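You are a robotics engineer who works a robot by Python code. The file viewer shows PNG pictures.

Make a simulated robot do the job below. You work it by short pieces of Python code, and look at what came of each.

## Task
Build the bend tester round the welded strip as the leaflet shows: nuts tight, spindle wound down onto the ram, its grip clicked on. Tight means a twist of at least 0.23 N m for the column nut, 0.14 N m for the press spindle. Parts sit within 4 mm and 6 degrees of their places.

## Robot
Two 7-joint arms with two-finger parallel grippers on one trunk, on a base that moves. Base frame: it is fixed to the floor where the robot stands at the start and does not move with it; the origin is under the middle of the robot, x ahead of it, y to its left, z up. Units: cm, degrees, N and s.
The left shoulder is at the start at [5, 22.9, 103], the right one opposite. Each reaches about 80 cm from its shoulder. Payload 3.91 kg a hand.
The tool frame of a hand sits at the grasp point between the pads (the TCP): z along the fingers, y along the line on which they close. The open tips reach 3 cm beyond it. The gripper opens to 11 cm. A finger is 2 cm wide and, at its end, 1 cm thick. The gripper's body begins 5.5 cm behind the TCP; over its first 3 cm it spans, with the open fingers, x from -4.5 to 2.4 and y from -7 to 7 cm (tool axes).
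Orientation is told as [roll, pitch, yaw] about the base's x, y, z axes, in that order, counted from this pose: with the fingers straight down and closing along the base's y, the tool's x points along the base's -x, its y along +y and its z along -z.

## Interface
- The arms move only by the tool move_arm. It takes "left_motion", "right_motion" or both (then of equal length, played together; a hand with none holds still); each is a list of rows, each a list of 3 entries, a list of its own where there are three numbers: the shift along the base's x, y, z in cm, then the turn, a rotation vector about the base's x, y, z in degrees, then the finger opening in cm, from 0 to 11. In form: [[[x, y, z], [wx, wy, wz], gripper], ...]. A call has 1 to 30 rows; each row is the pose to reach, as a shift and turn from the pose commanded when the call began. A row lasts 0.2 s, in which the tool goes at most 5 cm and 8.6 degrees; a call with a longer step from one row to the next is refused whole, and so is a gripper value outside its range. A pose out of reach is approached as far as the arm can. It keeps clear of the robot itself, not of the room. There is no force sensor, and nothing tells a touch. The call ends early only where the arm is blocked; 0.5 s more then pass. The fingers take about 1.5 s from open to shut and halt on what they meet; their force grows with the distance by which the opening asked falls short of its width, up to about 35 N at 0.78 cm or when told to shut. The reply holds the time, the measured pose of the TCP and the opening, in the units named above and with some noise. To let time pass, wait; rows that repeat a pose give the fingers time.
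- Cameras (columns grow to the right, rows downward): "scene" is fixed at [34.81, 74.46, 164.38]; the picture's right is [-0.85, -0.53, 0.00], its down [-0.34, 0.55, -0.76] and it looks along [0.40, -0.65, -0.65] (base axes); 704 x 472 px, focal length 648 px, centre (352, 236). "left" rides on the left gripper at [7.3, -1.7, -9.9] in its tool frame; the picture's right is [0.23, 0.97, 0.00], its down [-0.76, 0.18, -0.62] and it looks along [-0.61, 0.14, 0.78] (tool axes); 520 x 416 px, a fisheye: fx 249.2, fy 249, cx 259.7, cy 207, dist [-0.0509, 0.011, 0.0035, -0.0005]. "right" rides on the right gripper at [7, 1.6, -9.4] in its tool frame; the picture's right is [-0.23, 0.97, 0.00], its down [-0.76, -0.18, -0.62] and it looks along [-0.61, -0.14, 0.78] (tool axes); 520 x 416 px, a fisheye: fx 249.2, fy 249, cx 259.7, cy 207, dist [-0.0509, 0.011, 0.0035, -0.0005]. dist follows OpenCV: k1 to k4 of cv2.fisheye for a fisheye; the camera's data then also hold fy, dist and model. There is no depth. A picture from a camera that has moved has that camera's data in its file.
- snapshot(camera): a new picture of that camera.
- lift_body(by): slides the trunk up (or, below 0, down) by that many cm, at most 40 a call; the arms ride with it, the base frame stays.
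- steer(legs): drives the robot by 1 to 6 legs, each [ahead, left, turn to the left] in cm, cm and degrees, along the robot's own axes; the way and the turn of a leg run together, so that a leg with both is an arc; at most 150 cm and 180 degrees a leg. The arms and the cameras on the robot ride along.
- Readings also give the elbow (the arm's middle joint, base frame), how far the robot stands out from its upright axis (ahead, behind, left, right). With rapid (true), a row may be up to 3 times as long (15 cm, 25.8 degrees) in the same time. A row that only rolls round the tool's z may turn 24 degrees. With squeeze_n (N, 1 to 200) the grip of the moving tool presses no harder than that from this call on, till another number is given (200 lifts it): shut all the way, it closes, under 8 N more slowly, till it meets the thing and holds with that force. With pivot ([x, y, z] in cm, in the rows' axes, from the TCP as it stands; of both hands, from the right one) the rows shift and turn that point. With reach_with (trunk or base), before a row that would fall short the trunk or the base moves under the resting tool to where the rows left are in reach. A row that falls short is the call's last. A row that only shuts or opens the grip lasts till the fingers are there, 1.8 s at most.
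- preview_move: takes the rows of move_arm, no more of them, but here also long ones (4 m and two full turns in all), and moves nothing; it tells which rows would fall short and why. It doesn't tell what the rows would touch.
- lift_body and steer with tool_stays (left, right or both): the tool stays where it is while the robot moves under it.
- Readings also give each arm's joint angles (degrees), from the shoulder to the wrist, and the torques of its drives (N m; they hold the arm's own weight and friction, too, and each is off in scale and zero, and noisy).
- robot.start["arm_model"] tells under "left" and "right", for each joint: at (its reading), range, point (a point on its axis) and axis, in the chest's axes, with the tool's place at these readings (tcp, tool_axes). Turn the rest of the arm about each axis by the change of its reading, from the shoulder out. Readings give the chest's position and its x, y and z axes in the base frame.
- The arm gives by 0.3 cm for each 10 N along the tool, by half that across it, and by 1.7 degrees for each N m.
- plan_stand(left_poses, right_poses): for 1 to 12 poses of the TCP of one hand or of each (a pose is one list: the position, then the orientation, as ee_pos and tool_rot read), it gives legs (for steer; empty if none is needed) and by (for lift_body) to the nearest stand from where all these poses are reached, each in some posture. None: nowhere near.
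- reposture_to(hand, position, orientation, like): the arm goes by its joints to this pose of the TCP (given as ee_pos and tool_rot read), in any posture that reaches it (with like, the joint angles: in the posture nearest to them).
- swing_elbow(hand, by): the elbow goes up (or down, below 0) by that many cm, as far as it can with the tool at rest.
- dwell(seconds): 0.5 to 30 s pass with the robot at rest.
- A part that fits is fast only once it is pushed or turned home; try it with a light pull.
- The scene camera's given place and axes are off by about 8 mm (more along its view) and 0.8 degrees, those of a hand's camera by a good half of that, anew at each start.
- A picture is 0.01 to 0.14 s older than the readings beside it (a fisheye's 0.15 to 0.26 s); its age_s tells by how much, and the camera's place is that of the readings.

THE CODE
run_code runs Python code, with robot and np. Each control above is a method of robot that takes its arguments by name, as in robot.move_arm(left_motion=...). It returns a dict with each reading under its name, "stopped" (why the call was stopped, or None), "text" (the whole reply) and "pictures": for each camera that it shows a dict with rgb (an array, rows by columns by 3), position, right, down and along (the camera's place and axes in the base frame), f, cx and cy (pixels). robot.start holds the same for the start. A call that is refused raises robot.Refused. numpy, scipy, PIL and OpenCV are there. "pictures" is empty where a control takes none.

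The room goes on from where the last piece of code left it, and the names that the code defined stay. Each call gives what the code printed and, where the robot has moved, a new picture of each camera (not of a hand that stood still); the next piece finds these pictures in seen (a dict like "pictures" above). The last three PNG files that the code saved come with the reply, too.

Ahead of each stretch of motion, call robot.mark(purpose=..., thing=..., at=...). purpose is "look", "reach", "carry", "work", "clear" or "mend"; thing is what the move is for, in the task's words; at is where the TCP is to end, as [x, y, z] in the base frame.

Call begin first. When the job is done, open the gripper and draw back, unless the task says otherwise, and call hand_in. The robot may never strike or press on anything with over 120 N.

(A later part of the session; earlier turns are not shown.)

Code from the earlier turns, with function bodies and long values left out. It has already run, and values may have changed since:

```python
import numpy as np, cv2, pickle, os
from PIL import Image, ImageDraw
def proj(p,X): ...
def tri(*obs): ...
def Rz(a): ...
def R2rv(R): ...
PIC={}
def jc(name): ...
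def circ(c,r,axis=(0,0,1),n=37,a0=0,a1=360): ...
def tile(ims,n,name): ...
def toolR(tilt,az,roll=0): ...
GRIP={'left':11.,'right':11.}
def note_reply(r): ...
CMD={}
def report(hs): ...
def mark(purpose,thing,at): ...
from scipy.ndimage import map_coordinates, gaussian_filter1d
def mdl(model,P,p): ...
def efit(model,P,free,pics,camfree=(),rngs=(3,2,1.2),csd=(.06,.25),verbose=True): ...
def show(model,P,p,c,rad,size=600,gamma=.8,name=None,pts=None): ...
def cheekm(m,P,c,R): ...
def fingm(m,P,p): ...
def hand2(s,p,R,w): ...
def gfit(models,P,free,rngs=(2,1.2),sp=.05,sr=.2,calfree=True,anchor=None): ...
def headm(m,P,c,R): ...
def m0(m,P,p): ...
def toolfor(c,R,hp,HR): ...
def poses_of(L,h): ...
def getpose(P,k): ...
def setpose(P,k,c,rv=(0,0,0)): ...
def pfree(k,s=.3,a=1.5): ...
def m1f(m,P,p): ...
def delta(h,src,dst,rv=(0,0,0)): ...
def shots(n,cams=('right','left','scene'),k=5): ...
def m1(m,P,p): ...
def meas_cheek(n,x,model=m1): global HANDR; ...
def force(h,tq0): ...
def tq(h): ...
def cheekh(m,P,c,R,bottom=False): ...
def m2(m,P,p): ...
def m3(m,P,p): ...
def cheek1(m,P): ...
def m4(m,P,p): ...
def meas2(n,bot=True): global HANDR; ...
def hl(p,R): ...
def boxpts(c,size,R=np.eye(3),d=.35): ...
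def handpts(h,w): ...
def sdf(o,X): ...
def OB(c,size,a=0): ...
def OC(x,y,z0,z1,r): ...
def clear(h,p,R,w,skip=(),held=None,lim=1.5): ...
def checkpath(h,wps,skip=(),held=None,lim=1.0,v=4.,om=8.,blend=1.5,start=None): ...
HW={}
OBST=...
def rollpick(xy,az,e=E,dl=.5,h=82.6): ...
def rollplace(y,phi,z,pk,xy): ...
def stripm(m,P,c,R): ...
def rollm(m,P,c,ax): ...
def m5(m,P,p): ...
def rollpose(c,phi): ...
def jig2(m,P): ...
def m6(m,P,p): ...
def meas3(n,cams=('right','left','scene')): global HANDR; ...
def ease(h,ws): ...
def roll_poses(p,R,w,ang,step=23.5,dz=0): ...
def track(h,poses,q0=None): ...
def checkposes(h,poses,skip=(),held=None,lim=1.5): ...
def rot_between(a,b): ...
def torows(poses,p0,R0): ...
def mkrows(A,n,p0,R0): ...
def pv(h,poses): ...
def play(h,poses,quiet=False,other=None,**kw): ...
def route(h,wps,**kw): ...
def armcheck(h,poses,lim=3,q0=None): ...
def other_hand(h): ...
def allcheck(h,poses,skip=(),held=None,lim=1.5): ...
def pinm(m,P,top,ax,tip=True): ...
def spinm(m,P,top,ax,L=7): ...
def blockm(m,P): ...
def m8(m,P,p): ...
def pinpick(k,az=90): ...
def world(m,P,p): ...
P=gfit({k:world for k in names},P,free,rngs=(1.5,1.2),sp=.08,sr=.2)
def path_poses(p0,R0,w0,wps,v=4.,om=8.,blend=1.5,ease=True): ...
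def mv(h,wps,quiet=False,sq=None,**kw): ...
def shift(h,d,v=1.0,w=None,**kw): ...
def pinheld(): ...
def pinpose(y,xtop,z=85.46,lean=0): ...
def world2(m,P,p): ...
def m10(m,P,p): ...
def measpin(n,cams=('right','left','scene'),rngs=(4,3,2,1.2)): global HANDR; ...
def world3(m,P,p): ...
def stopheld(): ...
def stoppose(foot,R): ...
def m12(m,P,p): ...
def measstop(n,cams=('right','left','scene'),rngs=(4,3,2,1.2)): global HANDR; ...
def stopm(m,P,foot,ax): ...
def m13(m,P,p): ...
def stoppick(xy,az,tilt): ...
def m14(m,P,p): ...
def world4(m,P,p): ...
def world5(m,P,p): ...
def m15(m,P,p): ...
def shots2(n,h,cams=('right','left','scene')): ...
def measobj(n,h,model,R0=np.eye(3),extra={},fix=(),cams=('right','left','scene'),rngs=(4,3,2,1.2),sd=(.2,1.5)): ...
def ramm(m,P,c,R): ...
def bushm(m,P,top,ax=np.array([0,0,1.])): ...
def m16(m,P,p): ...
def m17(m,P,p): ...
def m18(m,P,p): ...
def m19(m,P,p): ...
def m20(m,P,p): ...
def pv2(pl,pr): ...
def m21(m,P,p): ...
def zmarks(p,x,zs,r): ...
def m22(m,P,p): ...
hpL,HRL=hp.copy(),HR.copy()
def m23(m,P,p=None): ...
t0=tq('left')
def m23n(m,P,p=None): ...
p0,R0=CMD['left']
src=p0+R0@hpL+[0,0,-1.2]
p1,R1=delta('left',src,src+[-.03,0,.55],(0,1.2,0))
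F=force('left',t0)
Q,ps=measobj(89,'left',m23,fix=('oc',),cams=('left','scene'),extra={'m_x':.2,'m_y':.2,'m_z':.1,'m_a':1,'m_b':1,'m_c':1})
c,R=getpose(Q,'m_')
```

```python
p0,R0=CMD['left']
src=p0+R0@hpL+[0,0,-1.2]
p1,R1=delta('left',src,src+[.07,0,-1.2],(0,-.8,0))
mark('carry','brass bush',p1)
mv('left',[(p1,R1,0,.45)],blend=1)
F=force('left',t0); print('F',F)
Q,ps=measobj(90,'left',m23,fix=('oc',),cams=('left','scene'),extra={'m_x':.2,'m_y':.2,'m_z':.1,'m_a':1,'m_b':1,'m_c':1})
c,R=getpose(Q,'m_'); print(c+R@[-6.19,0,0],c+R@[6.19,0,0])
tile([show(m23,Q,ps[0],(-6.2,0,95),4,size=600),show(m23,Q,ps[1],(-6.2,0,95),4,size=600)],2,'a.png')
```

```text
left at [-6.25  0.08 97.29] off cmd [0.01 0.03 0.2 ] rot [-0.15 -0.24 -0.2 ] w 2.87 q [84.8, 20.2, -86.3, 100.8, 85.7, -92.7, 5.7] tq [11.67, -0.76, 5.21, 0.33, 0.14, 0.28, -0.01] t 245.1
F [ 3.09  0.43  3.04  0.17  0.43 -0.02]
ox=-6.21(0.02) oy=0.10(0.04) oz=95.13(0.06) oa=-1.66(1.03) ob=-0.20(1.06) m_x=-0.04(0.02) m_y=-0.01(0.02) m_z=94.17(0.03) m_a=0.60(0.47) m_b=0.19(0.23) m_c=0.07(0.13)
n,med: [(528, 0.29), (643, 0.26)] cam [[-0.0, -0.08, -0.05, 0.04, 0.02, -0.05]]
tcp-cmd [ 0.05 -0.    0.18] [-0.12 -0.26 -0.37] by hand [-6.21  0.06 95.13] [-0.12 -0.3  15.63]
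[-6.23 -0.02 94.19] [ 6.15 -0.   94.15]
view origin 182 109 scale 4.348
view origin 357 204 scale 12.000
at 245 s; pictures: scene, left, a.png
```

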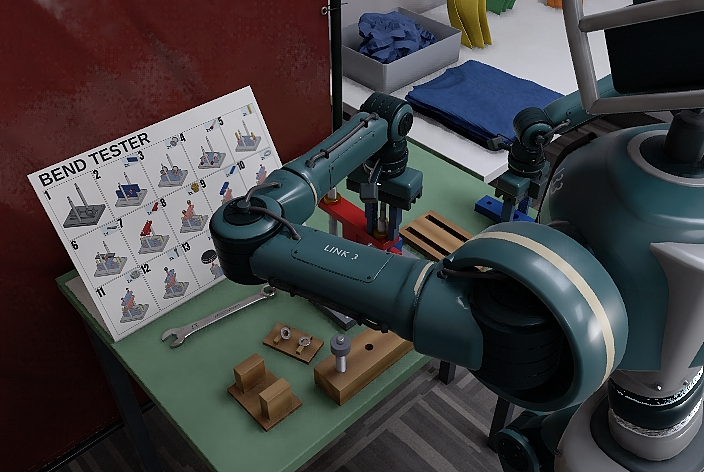

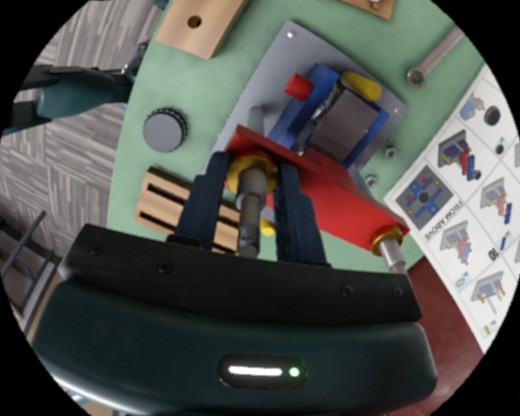

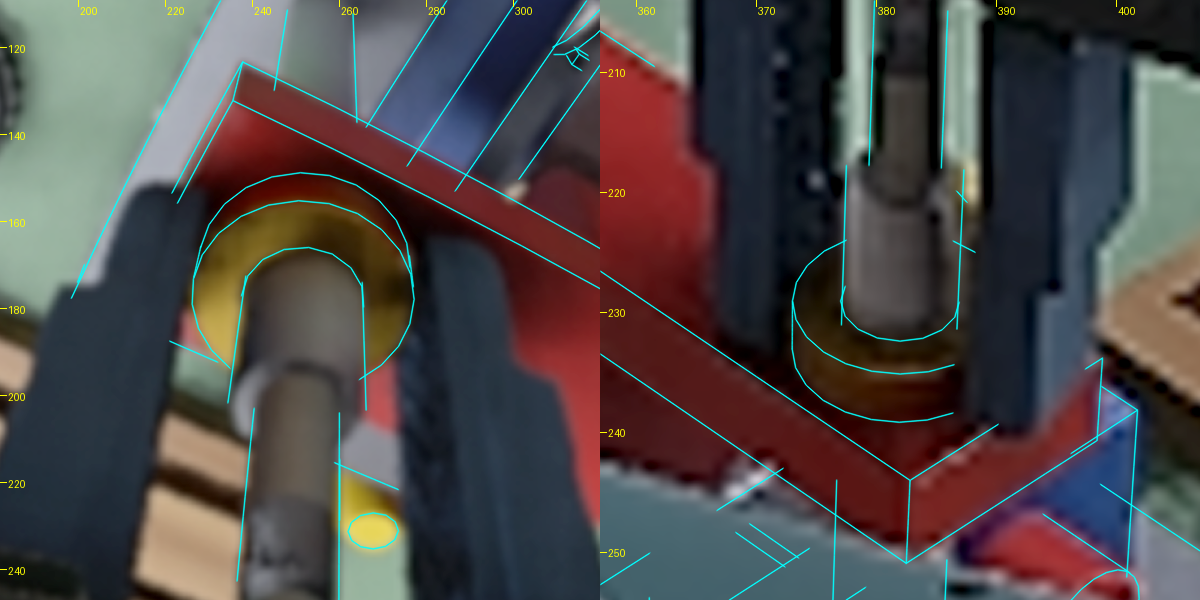

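```python
P['m_x'],P['m_y'],P['m_z']=-0.04,0.02,94.19
mark('reach','crosshead',CMD['right'][0])
r=note_reply(robot.move_arm(left_motion=[[[0,0,0],[0,0,0],3.7]],right_motion=[[[0,0,0],[0,0,0],0]])); GRIP['left']=3.7; GRIP['right']=0; HW['left']=0; HW['right']=4.0
report(['left','right'])
shots(91)
# pictures that show the washers best
W0=np.array([-4.7,18.4,81.6]); best=[]
for k in PIC:
    q=jc(k); uv=proj(q,W0); d=np.linalg.norm(q['position']-W0)
    H,Wd=q['rgb'].shape[:2]
    if (W0-q['position'])@q['along']>0 and 10<uv[0]<Wd-10 and 10<uv[1]<H-10: best.append((round(d/q['f']*100,1),k,np.round(uv).tolist(),np.round(q['position']).tolist()))
for b in sorted(best)[:40]: print(b)
```

```text
left at [-6.44 -0.04 97.4 ] off cmd [-0.17 -0.09  0.31] rot [ 0.14 -0.15 -0.5 ] w 3.68 q [84.9, 20.0, -86.3, 100.6, 85.9, -92.9, 5.7] tq [11.52, 0.18, 4.97, -0.05, -0.13, 0.09, -0.03] t 245.9
right at [-10.83 -33.57  83.32] off cmd [-0.    0.07  0.02] rot [0.19 0.21 0.21] w 4.0 q [91.8, 66.1, -122.3, 114.4, -102.7, 62.0, 48.9] tq [9.16, 0.18, 5.35, 0.67, -0.14, 0.25, 0.2] t 245.9
(np.float64(6.9), 'L10', [214.0, 13.0], [-1.0, 29.0, 95.0])
(np.float64(6.9), 'L11', [216.0, 13.0], [-1.0, 29.0, 95.0])
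(np.float64(6.9), 'L12', [214.0, 14.0], [-1.0, 29.0, 95.0])
(np.float64(6.9), 'L13', [213.0, 14.0], [-1.0, 29.0, 95.0])
(np.float64(6.9), 'L14', [216.0, 12.0], [-1.0, 29.0, 95.0])
(np.float64(6.9), 'L15', [213.0, 13.0], [-1.0, 29.0, 95.0])
(np.float64(6.9), 'L16', [214.0, 12.0], [-1.0, 29.0, 95.0])
(np.float64(6.9), 'L18', [214.0, 12.0], [-1.0, 29.0, 95.0])
(np.float64(6.9), 'L19', [215.0, 12.0], [-1.0, 29.0, 95.0])
(np.float64(6.9), 'L23', [214.0, 12.0], [-1.0, 29.0, 95.0])
(np.float64(6.9), 'L25', [214.0, 13.0], [-1.0, 29.0, 95.0])
(np.float64(6.9), 'L26', [214.0, 13.0], [-1.0, 29.0, 95.0])
(np.float64(6.9), 'L27', [214.0, 13.0], [-1.0, 29.0, 95.0])
(np.float64(6.9), 'L3', [214.0, 12.0], [-1.0, 29.0, 95.0])
(np.float64(6.9), 'L31', [214.0, 13.0], [-1.0, 29.0, 95.0])
(np.float64(6.9), 'L32', [214.0, 13.0], [-1.0, 29.0, 95.0])
(np.float64(6.9), 'L34', [213.0, 13.0], [-1.0, 29.0, 95.0])
(np.float64(6.9), 'L36', [214.0, 12.0], [-1.0, 29.0, 95.0])
(np.float64(6.9), 'L37', [213.0, 12.0], [-1.0, 29.0, 95.0])
(np.float64(6.9), 'L38', [213.0, 12.0], [-1.0, 29.0, 95.0])
(np.float64(6.9), 'L39', [213.0, 12.0], [-1.0, 29.0, 95.0])
(np.float64(6.9), 'L40', [213.0, 12.0], [-1.0, 29.0, 95.0])
(np.float64(6.9), 'L41', [215.0, 13.0], [-1.0, 29.0, 95.0])
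(np.float64(6.9), 'L42', [213.0, 12.0], [-1.0, 29.0, 95.0])
(np.float64(6.9), 'L45', [214.0, 13.0], [-1.0, 29.0, 95.0])
(np.float64(6.9), 'L47', [214.0, 12.0], [-1.0, 29.0, 95.0])
(np.float64(6.9), 'L48', [214.0, 12.0], [-1.0, 29.0, 95.0])
(np.float64(6.9), 'L49', [213.0, 13.0], [-1.0, 29.0, 95.0])
(np.float64(6.9), 'L5', [214.0, 12.0], [-1.0, 29.0, 95.0])
(np.float64(6.9), 'L51', [213.0, 12.0], [-1.0, 29.0, 95.0])
(np.float64(6.9), 'L52', [213.0, 13.0], [-1.0, 29.0, 95.0])
(np.float64(6.9), 'L53', [215.0, 12.0], [-1.0, 29.0, 95.0])
(np.float64(6.9), 'L59', [215.0, 12.0], [-1.0, 29.0, 95.0])
(np.float64(6.9), 'L6', [213.0, 12.0], [-1.0, 29.0, 95.0])
(np.float64(6.9), 'L60', [214.0, 11.0], [-1.0, 29.0, 95.0])
(np.float64(6.9), 'L62', [213.0, 12.0], [-1.0, 29.0, 95.0])
(np.float64(6.9), 'L63', [213.0, 12.0], [-1.0, 29.0, 95.0])
(np.float64(6.9), 'L64', [214.0, 12.0], [-1.0, 29.0, 95.0])
(np.float64(6.9), 'L7', [214.0, 12.0], [-1.0, 29.0, 95.0])
(np.float64(6.9), 'L8', [214.0, 13.0], [-1.0, 29.0, 95.0])
at 246 s; pictures: scene, right, left
```

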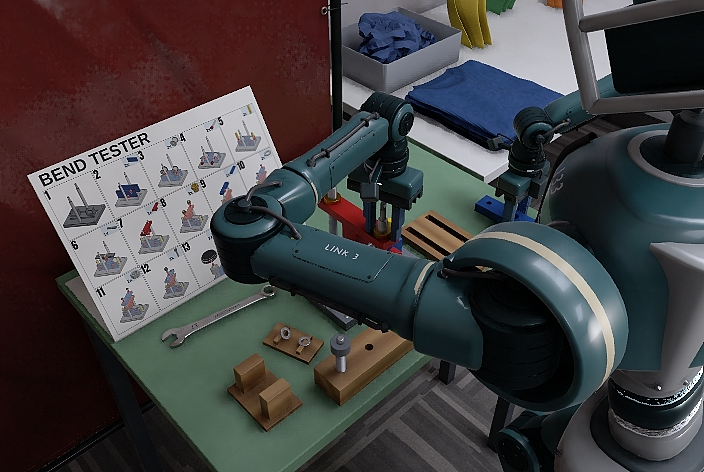

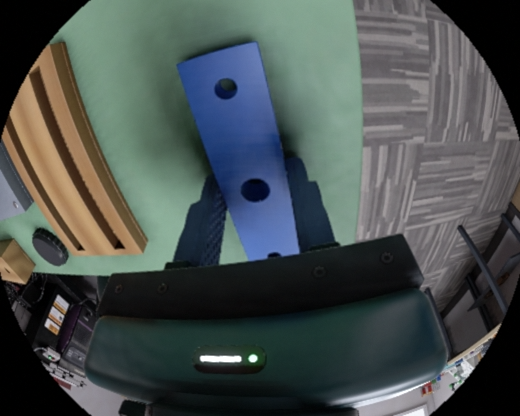

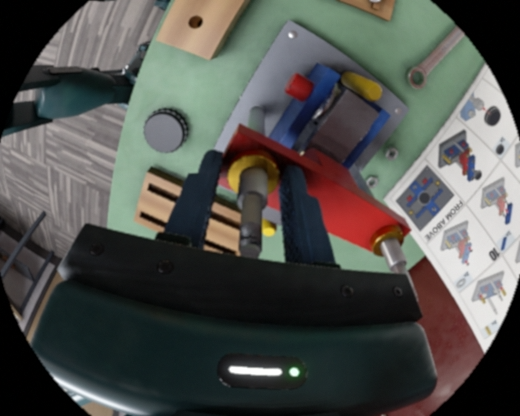

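```python
seen_=[];L=[]
for b in sorted(best):
    if not any(np.linalg.norm(np.array(b[3])-np.array(s))<2 for s in seen_): seen_.append(b[3]); L.append(b)
for b in L[:20]: print(b)
def rect(p,c,rad,size=500,up=(0,0,1),gamma=.8,lines=None):
    """undistorted view straight at c"""
    c=np.asarray(c,float); z=c-p['position']; d=np.linalg.norm(z); z/=d; x=np.cross(z,up); x/=np.linalg.norm(x); y=np.cross(z,x)
    g=(np.arange(size)+.5)/size*2-1; U,V=np.meshgrid(g,g); X=c+rad*(U[...,None]*x+V[...,None]*y)
    uv=proj(p,X.reshape(-1,3)); img=p['rgb'].astype(np.float32)
    out=np.stack([map_coordinates(img[...,k],[uv[:,1],uv[:,0]],order=3,mode='constant') for k in range(3)],-1).reshape(size,size,3)
    im=Image.fromarray((255*np.clip(out/255,0,1)**gamma).astype(np.uint8))
    from PIL import ImageDraw
    dr=ImageDraw.Draw(im)
    for l in (lines or []):
        D=np.asarray(l)-p['position']; D=D/(D@z)[:,None]*d; q=np.c_[D@x,D@y]/rad; q=(q+1)/2*size; dr.line([tuple(a) for a in q],fill=(0,255,255))
    return im
avgL=dict(jc('L10')); avgL['rgb']=np.mean([PIC[k]['rgb'] for k in ('L10','L11','L12','L13','L14','L15','L16','L18','L19','L5','L6','L7','L8')],0)
ims=[rect(avgL,W0,5)]+[rect(jc(b[1]),W0,5) for b in L[1:9]]
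tile(ims,3,'a.png')
```

```text
(np.float64(6.9), 'L10', [214.0, 13.0], [-1.0, 29.0, 95.0])
(np.float64(7.6), 'R32', [439.0, 80.0], [-12.0, 9.0, 96.0])
(np.float64(8.5), 'R31', [419.0, 57.0], [-12.0, 9.0, 99.0])
(np.float64(9.2), 'L66', [128.0, 177.0], [-17.0, 28.0, 99.0])
(np.float64(9.9), 'R48', [123.0, 204.0], [-9.0, 3.0, 100.0])
(np.float64(10.2), 'L65', [142.0, 159.0], [-17.0, 27.0, 102.0])
(np.float64(10.4), 'R53', [322.0, 223.0], [-2.0, 0.0, 100.0])
(np.float64(10.9), 'R46', [149.0, 142.0], [-18.0, -2.0, 93.0])
(np.float64(10.9), 'R51', [319.0, 207.0], [-2.0, 1.0, 102.0])
(np.float64(11.0), 'R47', [125.0, 135.0], [-17.0, 3.0, 101.0])
(np.float64(11.4), 'R26', [464.0, 57.0], [-12.0, -4.0, 97.0])
(np.float64(11.9), 'R45', [161.0, 130.0], [-18.0, -4.0, 95.0])
(np.float64(12.2), 'R25', [447.0, 41.0], [-11.0, -5.0, 100.0])
(np.float64(12.5), 'L69', [416.0, 125.0], [-7.0, -1.0, 106.0])
(np.float64(12.7), 'R41', [68.0, 230.0], [-8.0, -7.0, 100.0])
(np.float64(12.8), 'R36', [175.0, 156.0], [-18.0, -8.0, 93.0])
(np.float64(13.2), 'R39', [66.0, 182.0], [-14.0, -7.0, 100.0])
(np.float64(13.5), 'R37', [69.0, 156.0], [-17.0, -7.0, 100.0])
(np.float64(13.9), 'R34', [182.0, 145.0], [-18.0, -11.0, 95.0])
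(np.float64(14.2), 'R64', [316.0, 235.0], [-2.0, -13.0, 98.0])
at 246 s; pictures: a.png
```

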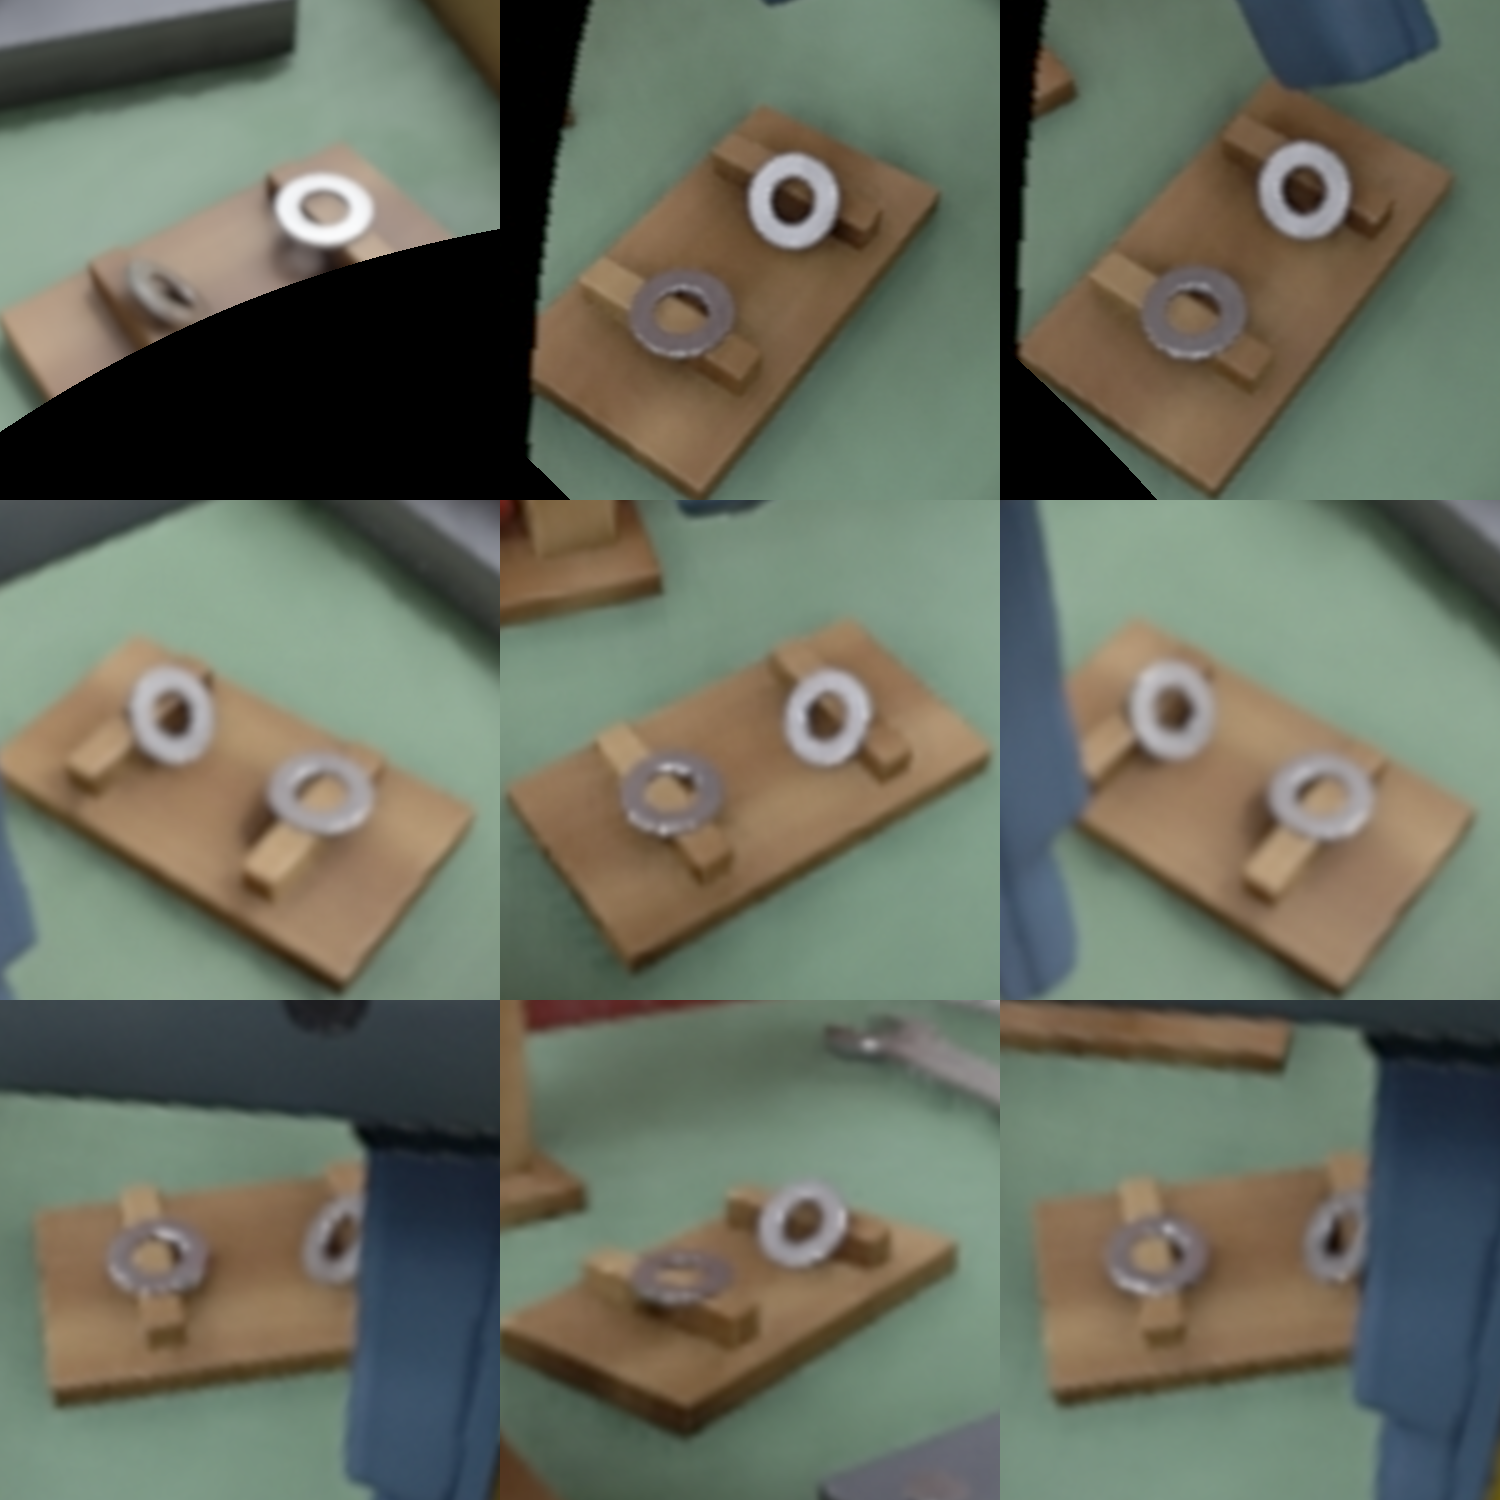

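```python
def rect2uv(p,c,rad,size,X,Y,up=(0,0,1)):
    c=np.asarray(c,float); z=c-p['position']; z/=np.linalg.norm(z); x=np.cross(z,up); x/=np.linalg.norm(x); y=np.cross(z,x)
    return proj(p,c+rad*((X/size*2-1)*x+(Y/size*2-1)*y))
def rt(*obs):
    return tri(*[(jc(k),rect2uv(jc(k),W0,5,500,X%500,Y%500)) for k,X,Y in obs])
print('wA',rt(('R32',793,200),('L66',171,716),('R48',828,718),('R46',803,1222)))
print('wB',rt(('R32',682,311),('L66',322,794),('R48',672,791),('R46',682,1274)))
print('c1',rt(('R32',940,192),('R48',988,746),('R46',955,1240)))
print('c2',rt(('R32',765,107),('R48',852,620),('L66',-4%500*0,758)) )
print('c3',rt(('R48',635,955),('R46',688,1410),('L66',472,808)))
print('c4',rt(('R48',508,792),('L66',345,975)))
print('rB',rt(('R32',752,365),('R48',716,850),('R46',748,1308)),rt(('R32',592,270),('R48',612,733),('L66',258,873)))
tile([rect(jc(k),W0,5) for k in ('S0','S3','S91')],3,'a.png')
```

```text
wA (array([-2.92, 19.07, 81.44]), [1.8, 0.7, 1.4, 0.9])
wB (array([-6.52, 17.94, 81.63]), [1.6, 0.6, 1.2, 0.8])
c1 (array([ 0.21, 17.79, 80.79]), [1.3, 1.0, 0.5])
c2 (array([-1.19, 22.32, 80.71]), [1.6, 1.2, 0.4])
c3 (array([-7.95, 15.15, 80.58]), [0.9, 1.1, 0.7])
c4 (array([-9.45, 19.66, 80.55]), [0.7, 0.8])
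rB (array([-6.13, 16.23, 81.58]), [1.7, 1.2, 0.4]) (array([-7.26, 19.97, 81.36]), [2.2, 0.9, 1.6])
at 246 s; pictures: a.png
```

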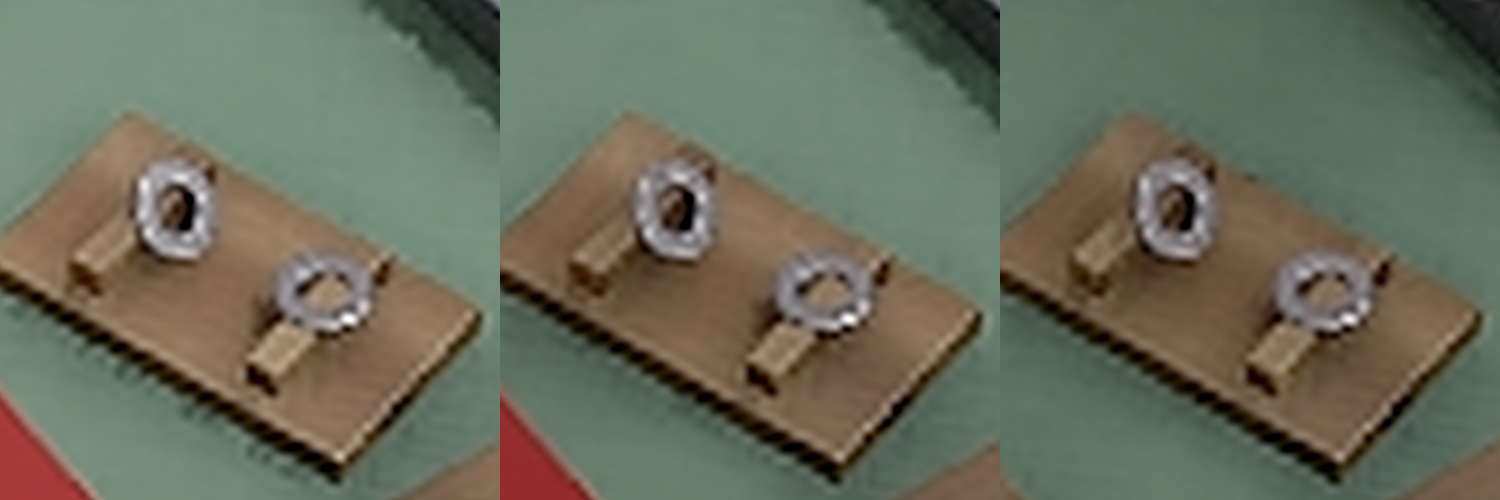

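```python
def washm(m,P,top,ax):
    top=np.asarray(top,float); ax=np.asarray(ax,float)
    m.cyl(top-ax*P['wT'],top,P['wR'],sil=False,ca=True,cb=True); m.line(circ(top+ax*.01,P['wr'],ax,25))
def standm(m,P,p=None):
    R=Rz(P['wa']); o=np.array([P['wsx'],P['wsy'],P['wsz']])
    m.box(o-[0,0,(P['wsz']-79.98)/2],(P['wsl'],P['wsw'],P['wsz']-79.98),R)
    for s in(-1,1): m.box(o+R@[s*P['wd'],0,P['wrh']/2],(P['wrw'],P['wrl'],P['wrh']),R)
    for k in 'AB':
        if P.get('w%sin'%k,1):
            c,Rw=getpose(P,'w'+k); washm(m,P,c,Rw[:,2])
P.update(wa=17.9,wsx=-4.6,wsy=18.73,wsz=80.6,wsl=8.6,wsw=4.7,wd=2.1,wrh=.8,wrw=.7,wrl=4.2,wT=.2,wR=1.03,wr=.52)
setpose(P,'wA',(-2.92,19.07,81.44),Rz(17.9)@[0,-40,0]); setpose(P,'wB',(-6.52,17.94,81.63),(0,0,0))
names=['R32','R31','L66','R48','L65','R46','R47','R45','R26','S3']
pics=[jc(k) for k in names]
for q in pics:
    if q.get('model')=='fisheye': q['mask']=lambda uv:np.ones(len(uv),bool)
fr={k:.2 for k in ('wsx','wsy','wsz','wsl','wsw','wd','wrh','wrw','wrl')}; fr.update(wa=1,wT=.05,wR=.1,wr=.1)
for k in 'AB': fr.update({n:v for n,v in pfree('w'+k,.2,10).items() if n!='w%sc'%k})
Q,ps=efit(standm,P,fr,pics,camfree=list(range(9)),csd=(.08,.2),rngs=(3,2,1.5,1.2))
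tile([rect(q,W0,5,lines=mdl(standm,Q,q).lines()) for q in ps[:6]],3,'a.png')
for k in 'AB': c,Rw=getpose(Q,'w'+k); print(k,c,Rw[:,2],np.degrees(np.arccos(Rw[2,2])),Rz(Q['wa']).T@(c-[Q['wsx'],Q['wsy'],Q['wsz']]))
```

```text
wsx=-4.57(0.02) wsy=18.77(0.02) wsz=80.72(0.03) wsl=8.93(0.02) wsw=4.96(0.01) wd=2.20(0.01) wrh=0.78(0.01) wrw=0.77(0.01) wrl=3.95(0.02) wa=18.07(0.10) wT=0.02(0.01) wR=0.99(0.00) wr=0.51(0.01) wAx=-2.93(0.03) wAy=18.96(0.02) wAz=81.54(0.03) wAa=15.03(0.85) wAb=-42.39(1.05) wBx=-6.49(0.02) wBy=17.86(0.02) wBz=81.69(0.03) wBa=2.36(0.71) wBb=-2.84(0.84)
n,med: [(288, 0.16), (312, 0.15), (312, 0.17), (332, 0.18), (274, 0.16), (300, 0.26), (322, 0.15), (301, 0.23), (168, 0.17), (339, 0.17)] cam [[0.11, -0.09, 0.07, 0.06, -0.15, -0.18], [-0.03, -0.0, -0.01, 0.03, 0.01, 0.02], [-0.04, -0.07, 0.03, -0.1, 0.05, -0.03], [0.01, 0.11, 0.01, 0.01, 0.06, 0.03], [-0.02, -0.06, 0.01, -0.07, 0.08, -0.03], [0.05, -0.04, -0.0, -0.06, 0.04, -0.07], [-0.01, 0.03, -0.01, -0.05, 0.09, 0.01], [0.08, -0.03, -0.03, -0.13, 0.02, -0.08], [-0.01, 0.02, 0.06, 0.14, 0.04, -0.02]]
A [-2.93 18.96 81.54] [-0.67 -0.24  0.71] 44.97673993725905 [ 1.62 -0.33  0.82]
B [-6.49 17.86 81.69] [-0.05 -0.04  1.  ] 3.6950310854253763 [-2.1  -0.27  0.97]
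at 246 s; pictures: a.png
```

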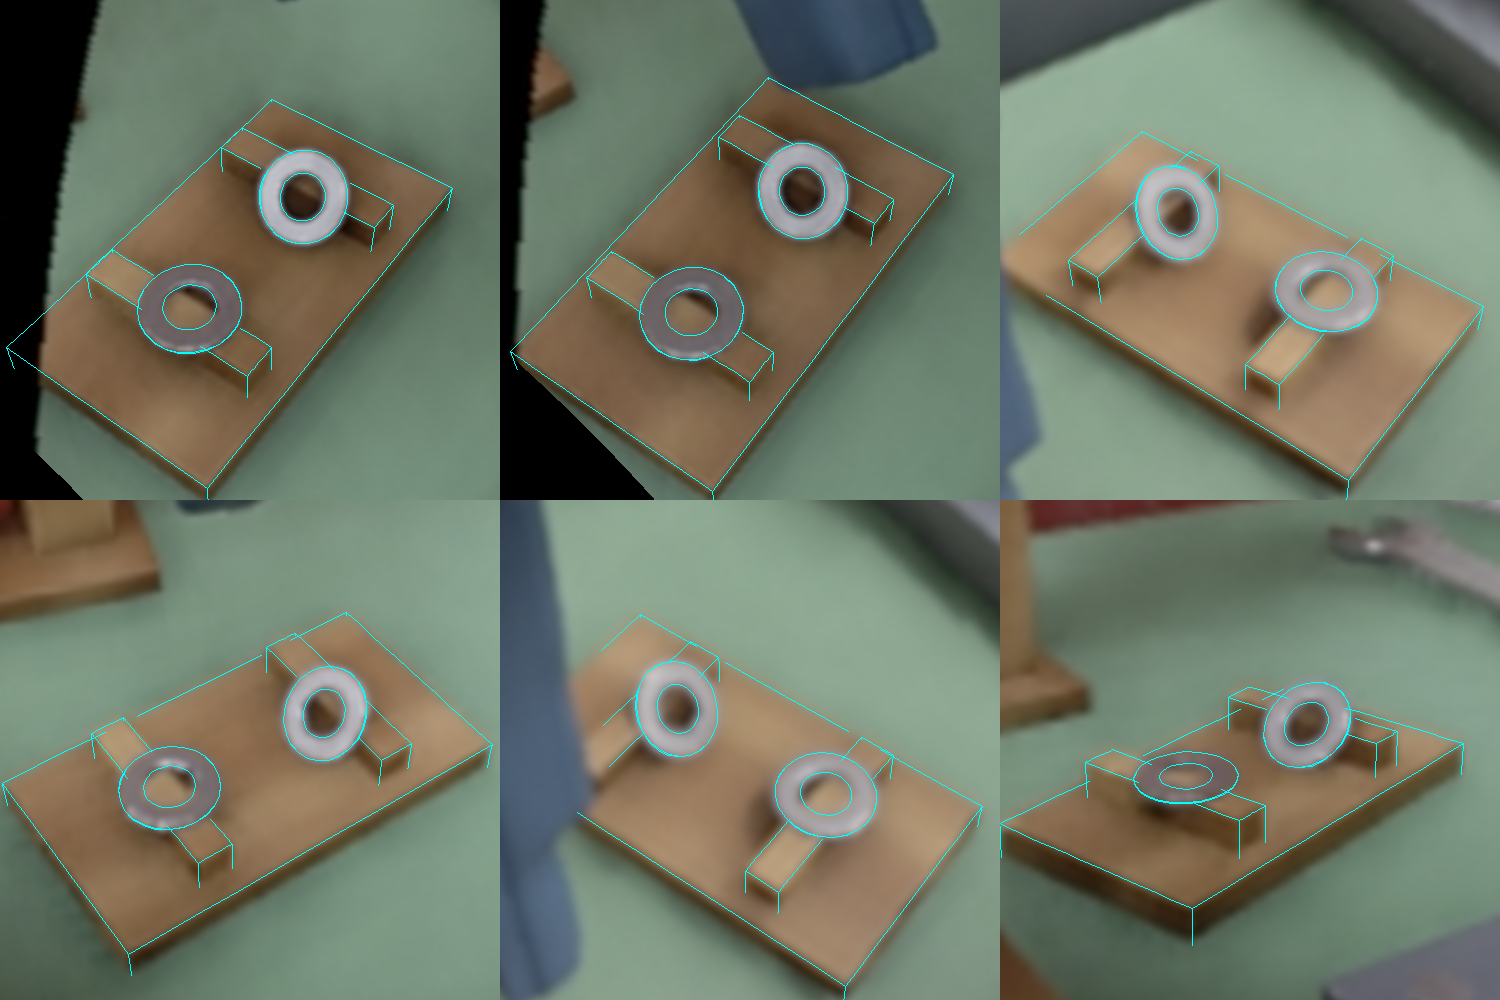

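```python
for k in Q:
    if k.startswith('w') and k not in('wy','wt','wh','wx'): P[k]=Q[k]
P['wT']=.2; P['wR']=1.0; P['wr']=.52
def m24(m,P,p=None):
    m22(m,P,p); bushm(m,P,np.array([-6.21,0.09,95.09])); standm(m,P,p)
Q,ps=efit(m24,P,{'hx':.2,'hy':.2,'ha':1,'hz':.03},[jc('R91')],camfree=[0],csd=(.12,.3))
w=ps[0]; hpR=w['Rt'].T@(np.array([Q['hx'],Q['hy'],Q['hz']])-w['tcp']); HRR=w['Rt'].T@Rz(Q['ha']); print(hpR,R2rv(HRR@toolR(0,180)), 'tcp-cmd',w['tcp']-CMD['right'][0],R2rv(w['Rt']@CMD['right'][1].T))
Th,RTh=toolfor([-0.02,0.09,101.6+1.87],np.eye(3),hpR,HRR); print(Th,R2rv(RTh@toolR(0,180).T))
OBST.pop('head',None); OBST['bushN']=OC(-6.21,.09,94,95.1,1.47)
Rs=Rz(P['wa']); os_=np.array([P['wsx'],P['wsy'],P['wsz']])
OBST['wstand']=OB(os_-[0,0,.37],(8.93,4.96,.74),P['wa'])
for s,n in((-1,'B'),(1,'A')): OBST['ridge'+n]=OB(os_+Rs@[s*2.2,0,.39],(.77,3.95,.78),P['wa'])
for k in 'AB': c,Rw=getpose(P,'w'+k); OBST['wash'+k]=('c',c-Rw[:,2]*.15,c+Rw[:,2]*.05,1.0)
p0,R0=CMD['right']
pr=route('right',[(p0+[0,0,2],R0,0,2.),(p0+[2,3,16],R0,0),(Th+[-2,-9,.3],RTh,0),(Th,RTh,0,3)])
heldR=boxpts((0,0,-.93),(16.35,3.97,1.87))@HRR.T+hpR
RB=toolR(0,P['wa']-90); GB=np.array([-6.49,17.86,81.15+3])
p0,R0=CMD['left']
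pl=route('left',[(p0+[0,0,1.8],R0,3.7,1.5),(p0+[-1.2,4.5,2.2],R0,3.7),(GB+[0,-3,9],RB,3.2),(GB+[0,0,4.5],RB,3.0),(GB+[0,0,1.8],RB,3.0,2)])
allcheck('left',pl)
for k in [k for k in OBST if k.startswith('oh')]: del OBST[k]
sv=CMD['left']; CMD['left']=(pl[-1][0],pl[-1][1]); allcheck('right',pr,held=heldR); CMD['left']=sv
print(len(pl),len(pr)); pv2(pl,pr)
```

```text
hx=-10.71(0.06) hy=-33.57(0.08) ha=2.40(0.16) hz=81.86(0.03)
n,med: [(154, 0.22)] cam [[0.04, 0.08, -0.05, 0.2, -0.05, -0.14]]
[ 0.08 -0.01  1.5 ] [-0.44  0.1   0.18] tcp-cmd [0.04 0.05 0.06] [0.43 0.12 0.09]
[ -0.1    0.07 104.97] [0.44 0.1  0.18]
clearances [(0.29, 'finger', 'bushN', 0), (0.29, 'finger', 'ram', 0), (0.96, 'finger', 'colN', 0), (1.25, 'finger', 'washB', 10), (1.28, 'finger', 'studN', 0)]
12 rows; joint margin (20.9, 2, [87.0, 27.0, -85.0, 107.0, 88.0, -94.0, 5.0]) err 0.00 end [ 73.  49. -92. 109.  74. -79. -11.] forearm {}
clearances [(0.45, 'held', 'table', 0), (0.75, 'held', 'studF', 16), (0.75, 'held', 'studN', 16), (0.85, 'finger', 'table', 0)]
18 rows; joint margin (24.1, 4, [104.0, 67.0, -110.0, 120.0, -89.0, 82.0, 49.0]) err 0.00 end [104.   7. -98.  78. -75.  87.  69.] forearm {}
12 18
preview: every row is in reach
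at 246 s; pictures: scene
```

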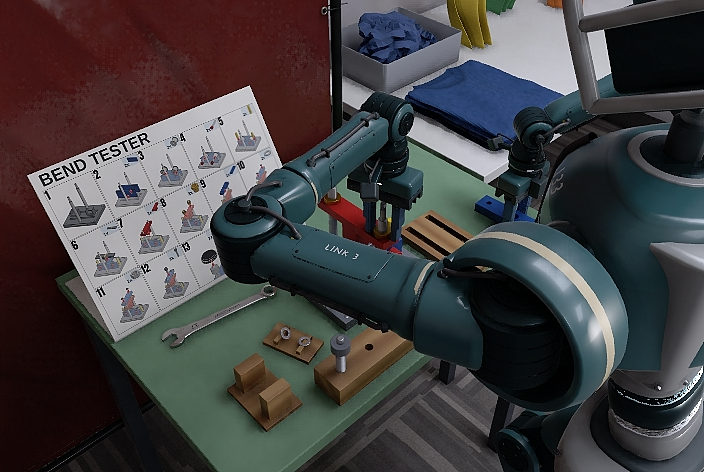

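```python
mark('carry','crosshead',Th)
play('right',pr,other=pl)
P['headin']=0
def m25(m,P,p=None):
    m24(m,P,p); c,R=getpose(P,'o'); headm(m,P,c,R)
hp,HR=hpR,HRR
Q,ps=measobj(92,'right',m25)
c,R=getpose(Q,'o'); print('holes',c+R@[-6.19,0,-1.87],c+R@[6.19,0,-1.87])
tile([show(m25,Q,ps[0],(2,0,102),10,size=700),show(m25,Q,ps[2],(0,0,101),11,size=700)],2,'a.png')
```

```text
right at [  0.01   0.07 104.99] off cmd [0.11 0.   0.02] rot [0.06 0.3  0.42] w 4.0 q [105.8, 6.8, -100.3, 76.9, -72.3, 85.3, 67.6] tq [18.1, 1.94, 8.75, -3.02, -0.04, -0.03, 0.05] t 249.9
left at [-6.36 17.91 85.86] off cmd [ 0.13  0.05 -0.09] rot [-0.06  0.19  0.23] w 3.04 q [72.7, 49.4, -92.1, 108.8, 74.3, -79.3, -11.0] tq [11.0, 1.54, 5.67, 1.45, 0.05, -0.02, -0.01] t 249.9
ox=0.08(0.02) oy=0.22(0.02) oz=103.54(0.03) oa=-0.02(0.66) ob=-0.40(0.24) oc=0.26(0.10)
n,med: [(811, 0.3), (376, 0.27), (876, 0.29)] cam [[-0.09, 0.11, -0.03, -0.08, -0.11, 0.06], [0.03, -0.16, 0.02, 0.25, 0.12, -0.24]]
tcp-cmd [ 0.03  0.15 -0.  ] [0.06 0.17 0.53] by hand [  0.01   0.24 103.47] [0.06 0.17 0.53]
holes [ -6.09   0.19 101.63] [  6.29   0.25 101.71]
view origin 84 -19 scale 2.083
view origin 289 117 scale 5.224
at 250 s; pictures: scene, right, left, a.png
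```

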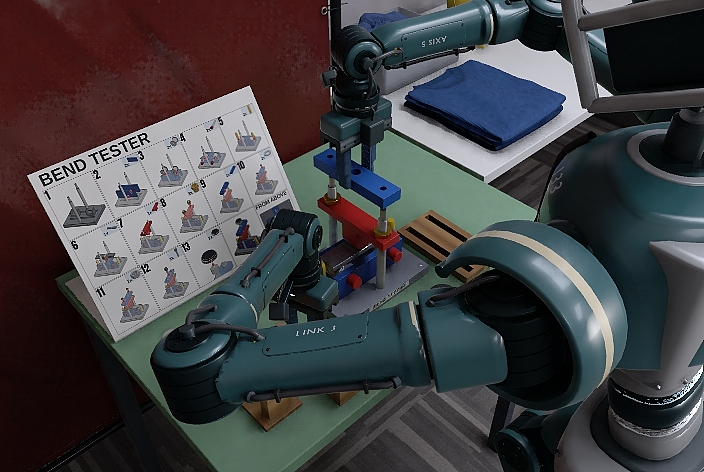

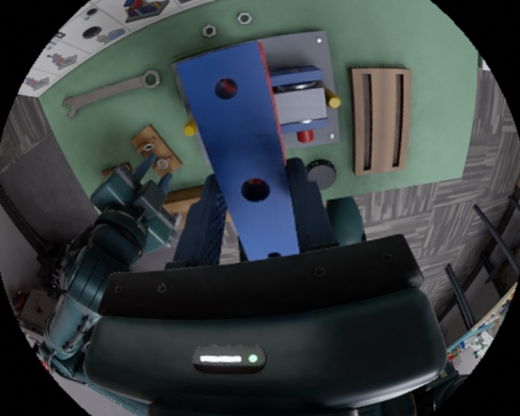

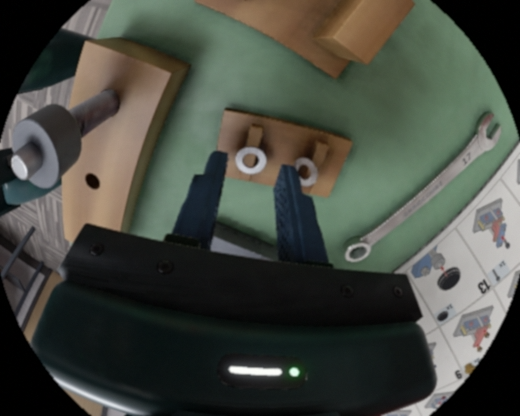

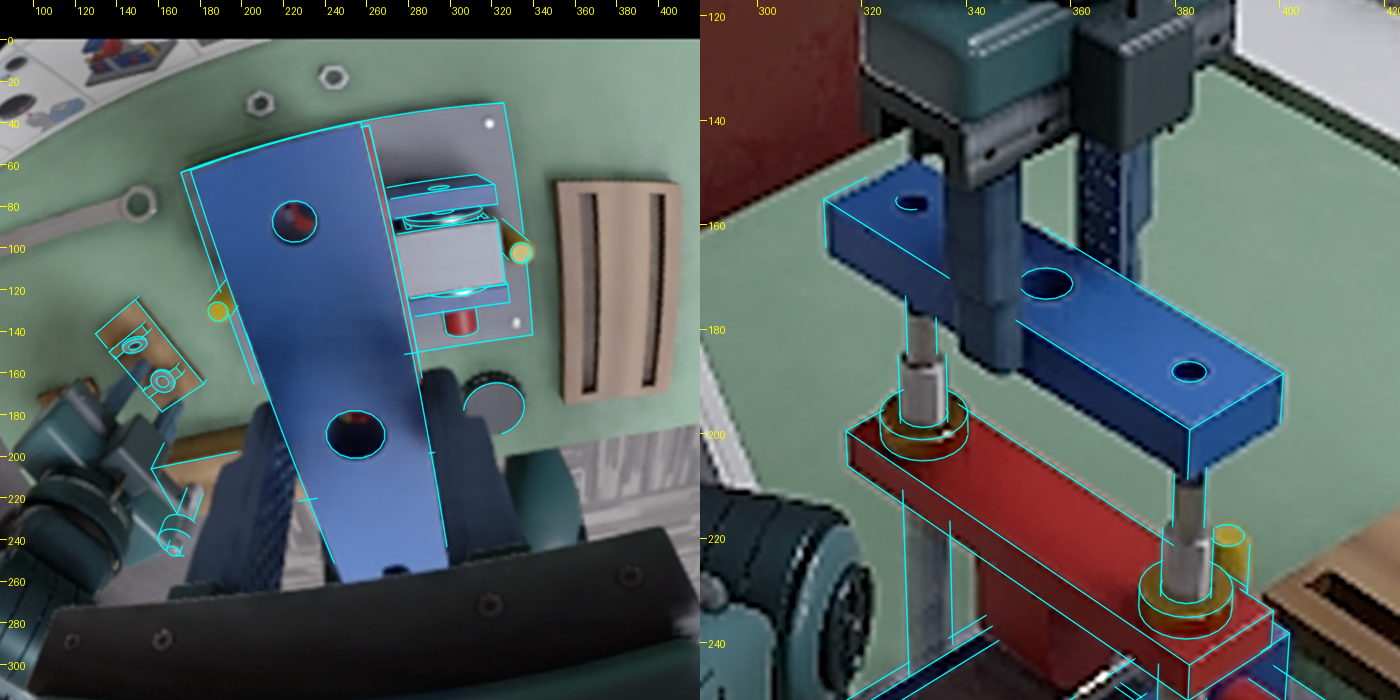

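```python
t0=tq('right')
mark('carry','crosshead',(-0.1,0.09,100.87))
p1,R1=delta('right',[0.06,0.22,103.52],[-0.02,0.09,103.0],(0,0.15,-.35))
mv('right',[(p1,R1,0,.4),(p1+[0,0,-.65],R1,0,.3)],blend=1)
print('F',force('right',t0))
Q,ps=measobj(93,'right',m25,cams=('right','scene'))
c,R=getpose(Q,'o'); print('holes',c+R@[-6.19,0,-1.87],c+R@[6.19,0,-1.87])
tile([show(m25,Q,ps[0],(4,0,102),5,size=600),show(m25,Q,ps[1],(0,0,101),11,size=600)],2,'a.png')
```

```text
right at [  0.01   0.03 103.82] off cmd [0.19 0.09 0.02] rot [0.06 0.25 0.27] w 4.0 q [105.2, 7.1, -101.6, 77.7, -72.5, 83.8, 68.2] tq [18.49, 2.73, 8.4, -3.11, -0.33, -0.1, 0.12] t 251.4
F [ 0.39  1.76  0.48 -0.27  0.37  0.07]
ox=-0.00(0.02) oy=0.03(0.02) oz=102.32(0.02) oa=0.64(0.62) ob=0.19(0.20) oc=-0.04(0.10)
n,med: [(842, 0.29), (858, 0.3)] cam [[-0.01, 0.08, 0.01, -0.02, -0.06, 0.01]]
tcp-cmd [0.11 0.08 0.04] [0.1  0.2  0.38] by hand [ -0.     0.04 102.34] [0.1  0.35 0.03]
holes [ -6.2    0.06 100.47] [  6.18   0.05 100.43]
view origin 143 31 scale 3.158
view origin 289 117 scale 4.478
at 251 s; pictures: scene, right, a.png
```

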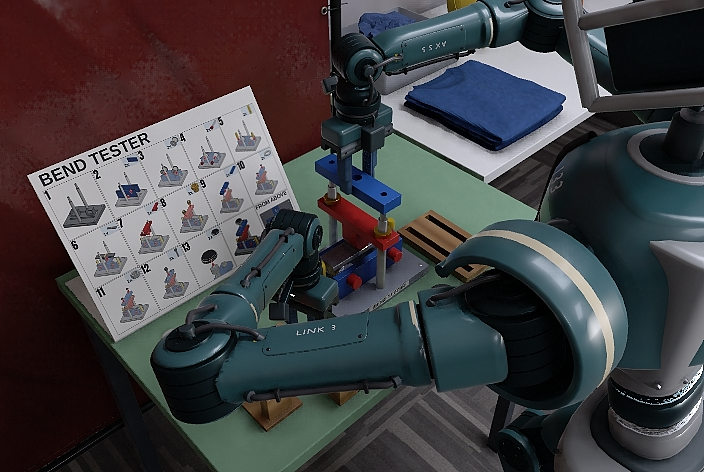

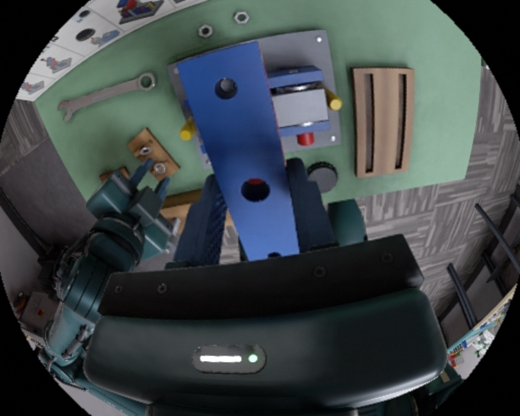

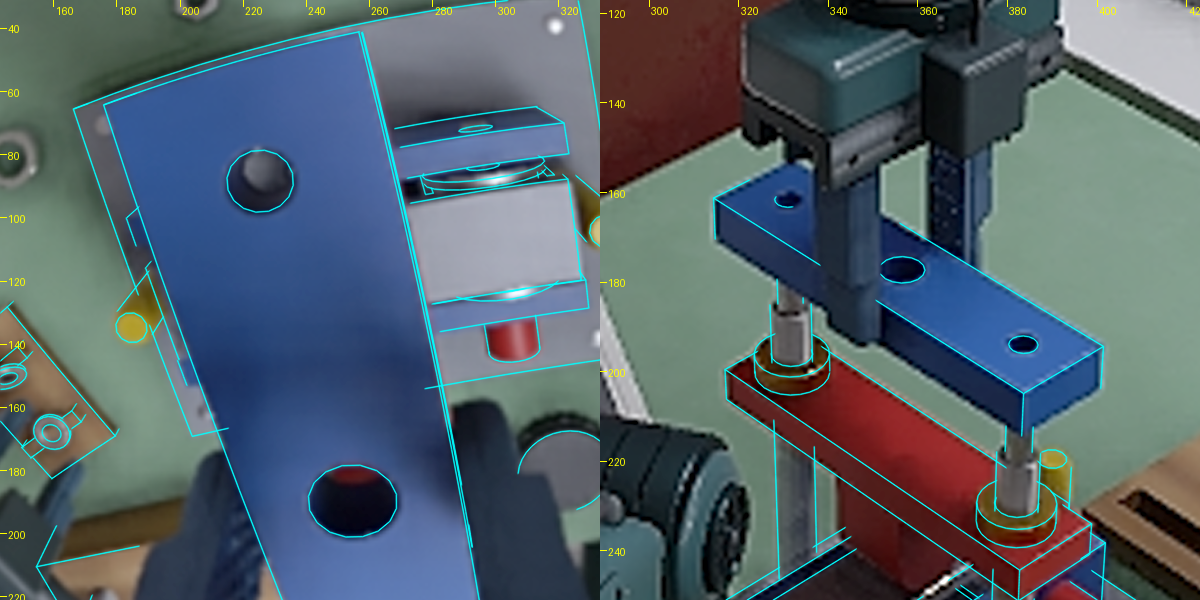

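```python
p0,R0=CMD['right']
mv('right',[(p0+[0,.04,-.8],R0,0,.5),(p0+[0,.04,-2.6],R0,0,.9),(p0+[0,.04,-3.1],R0,0,.4)],blend=1)
print('F',force('right',t0))
Q,ps=measobj(94,'right',m25)
c,R=getpose(Q,'o'); print('holes',c+R@[-6.19,0,-1.87],c+R@[6.19,0,-1.87])
ims=[show(m25,Q,ps[0],(4,0,100),5,size=600),show(m25,Q,ps[2],(0,0,99),11,size=600)]
fr={}
for k in 'AB': fr.update({'w%s%s'%(k,a):.1 for a in 'xy'})
Q2,ps2=efit(standm,P,fr,[jc('L94')],camfree=[0],csd=(.12,.3))
w=ps2[0]; print('tcp-cmd',w['tcp']-CMD['left'][0],R2rv(w['Rt']@CMD['left'][1].T))
ims.append(show(standm,Q2,w,(-4.7,18.4,81.5),5,size=600)); tile(ims,3,'a.png')
```

```text
right at [ -0.21   0.04 102.92] off cmd [-0.03  0.06  2.22] rot [ 0.46 -0.25  0.26] w 4.0 q [104.0, 7.0, -102.1, 77.7, -73.7, 82.5, 68.4] tq [2.33, -1.06, -2.24, 0.09, -0.46, -1.15, 0.11] t 253.3
F [-1.06 -2.86 39.95 -0.4   0.6   0.07]
ox=0.00(0.02) oy=0.04(0.02) oz=101.39(0.02) oa=0.95(0.66) ob=-0.29(0.23) oc=-0.11(0.10)
n,med: [(787, 0.28), (385, 0.3), (835, 0.29)] cam [[0.08, 0.03, -0.02, -0.02, -0.05, -0.04], [-0.07, -0.11, -0.03, 0.22, 0.24, -0.2]]
tcp-cmd [0.1  0.03 2.19] [ 0.46 -0.33  0.26] by hand [  0.     0.05 101.39] [ 0.46 -0.18 -0.09]
holes [-6.18  0.08 99.49] [ 6.2   0.06 99.55]
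view origin 151 30 scale 3.371
view origin 289 126 scale 4.478
wAx=-2.94(0.01) wAy=18.95(0.01) wBx=-6.47(0.01) wBy=17.86(0.01)
n,med: [(262, 0.29)] cam [[-0.07, -0.1, -0.05, -0.05, 0.08, -0.2]]
tcp-cmd [-0.03 -0.08  0.02] [-0.06 -0.08 -0.07]
view origin 204 90 scale 3.947
at 253 s; pictures: scene, right, a.png
```

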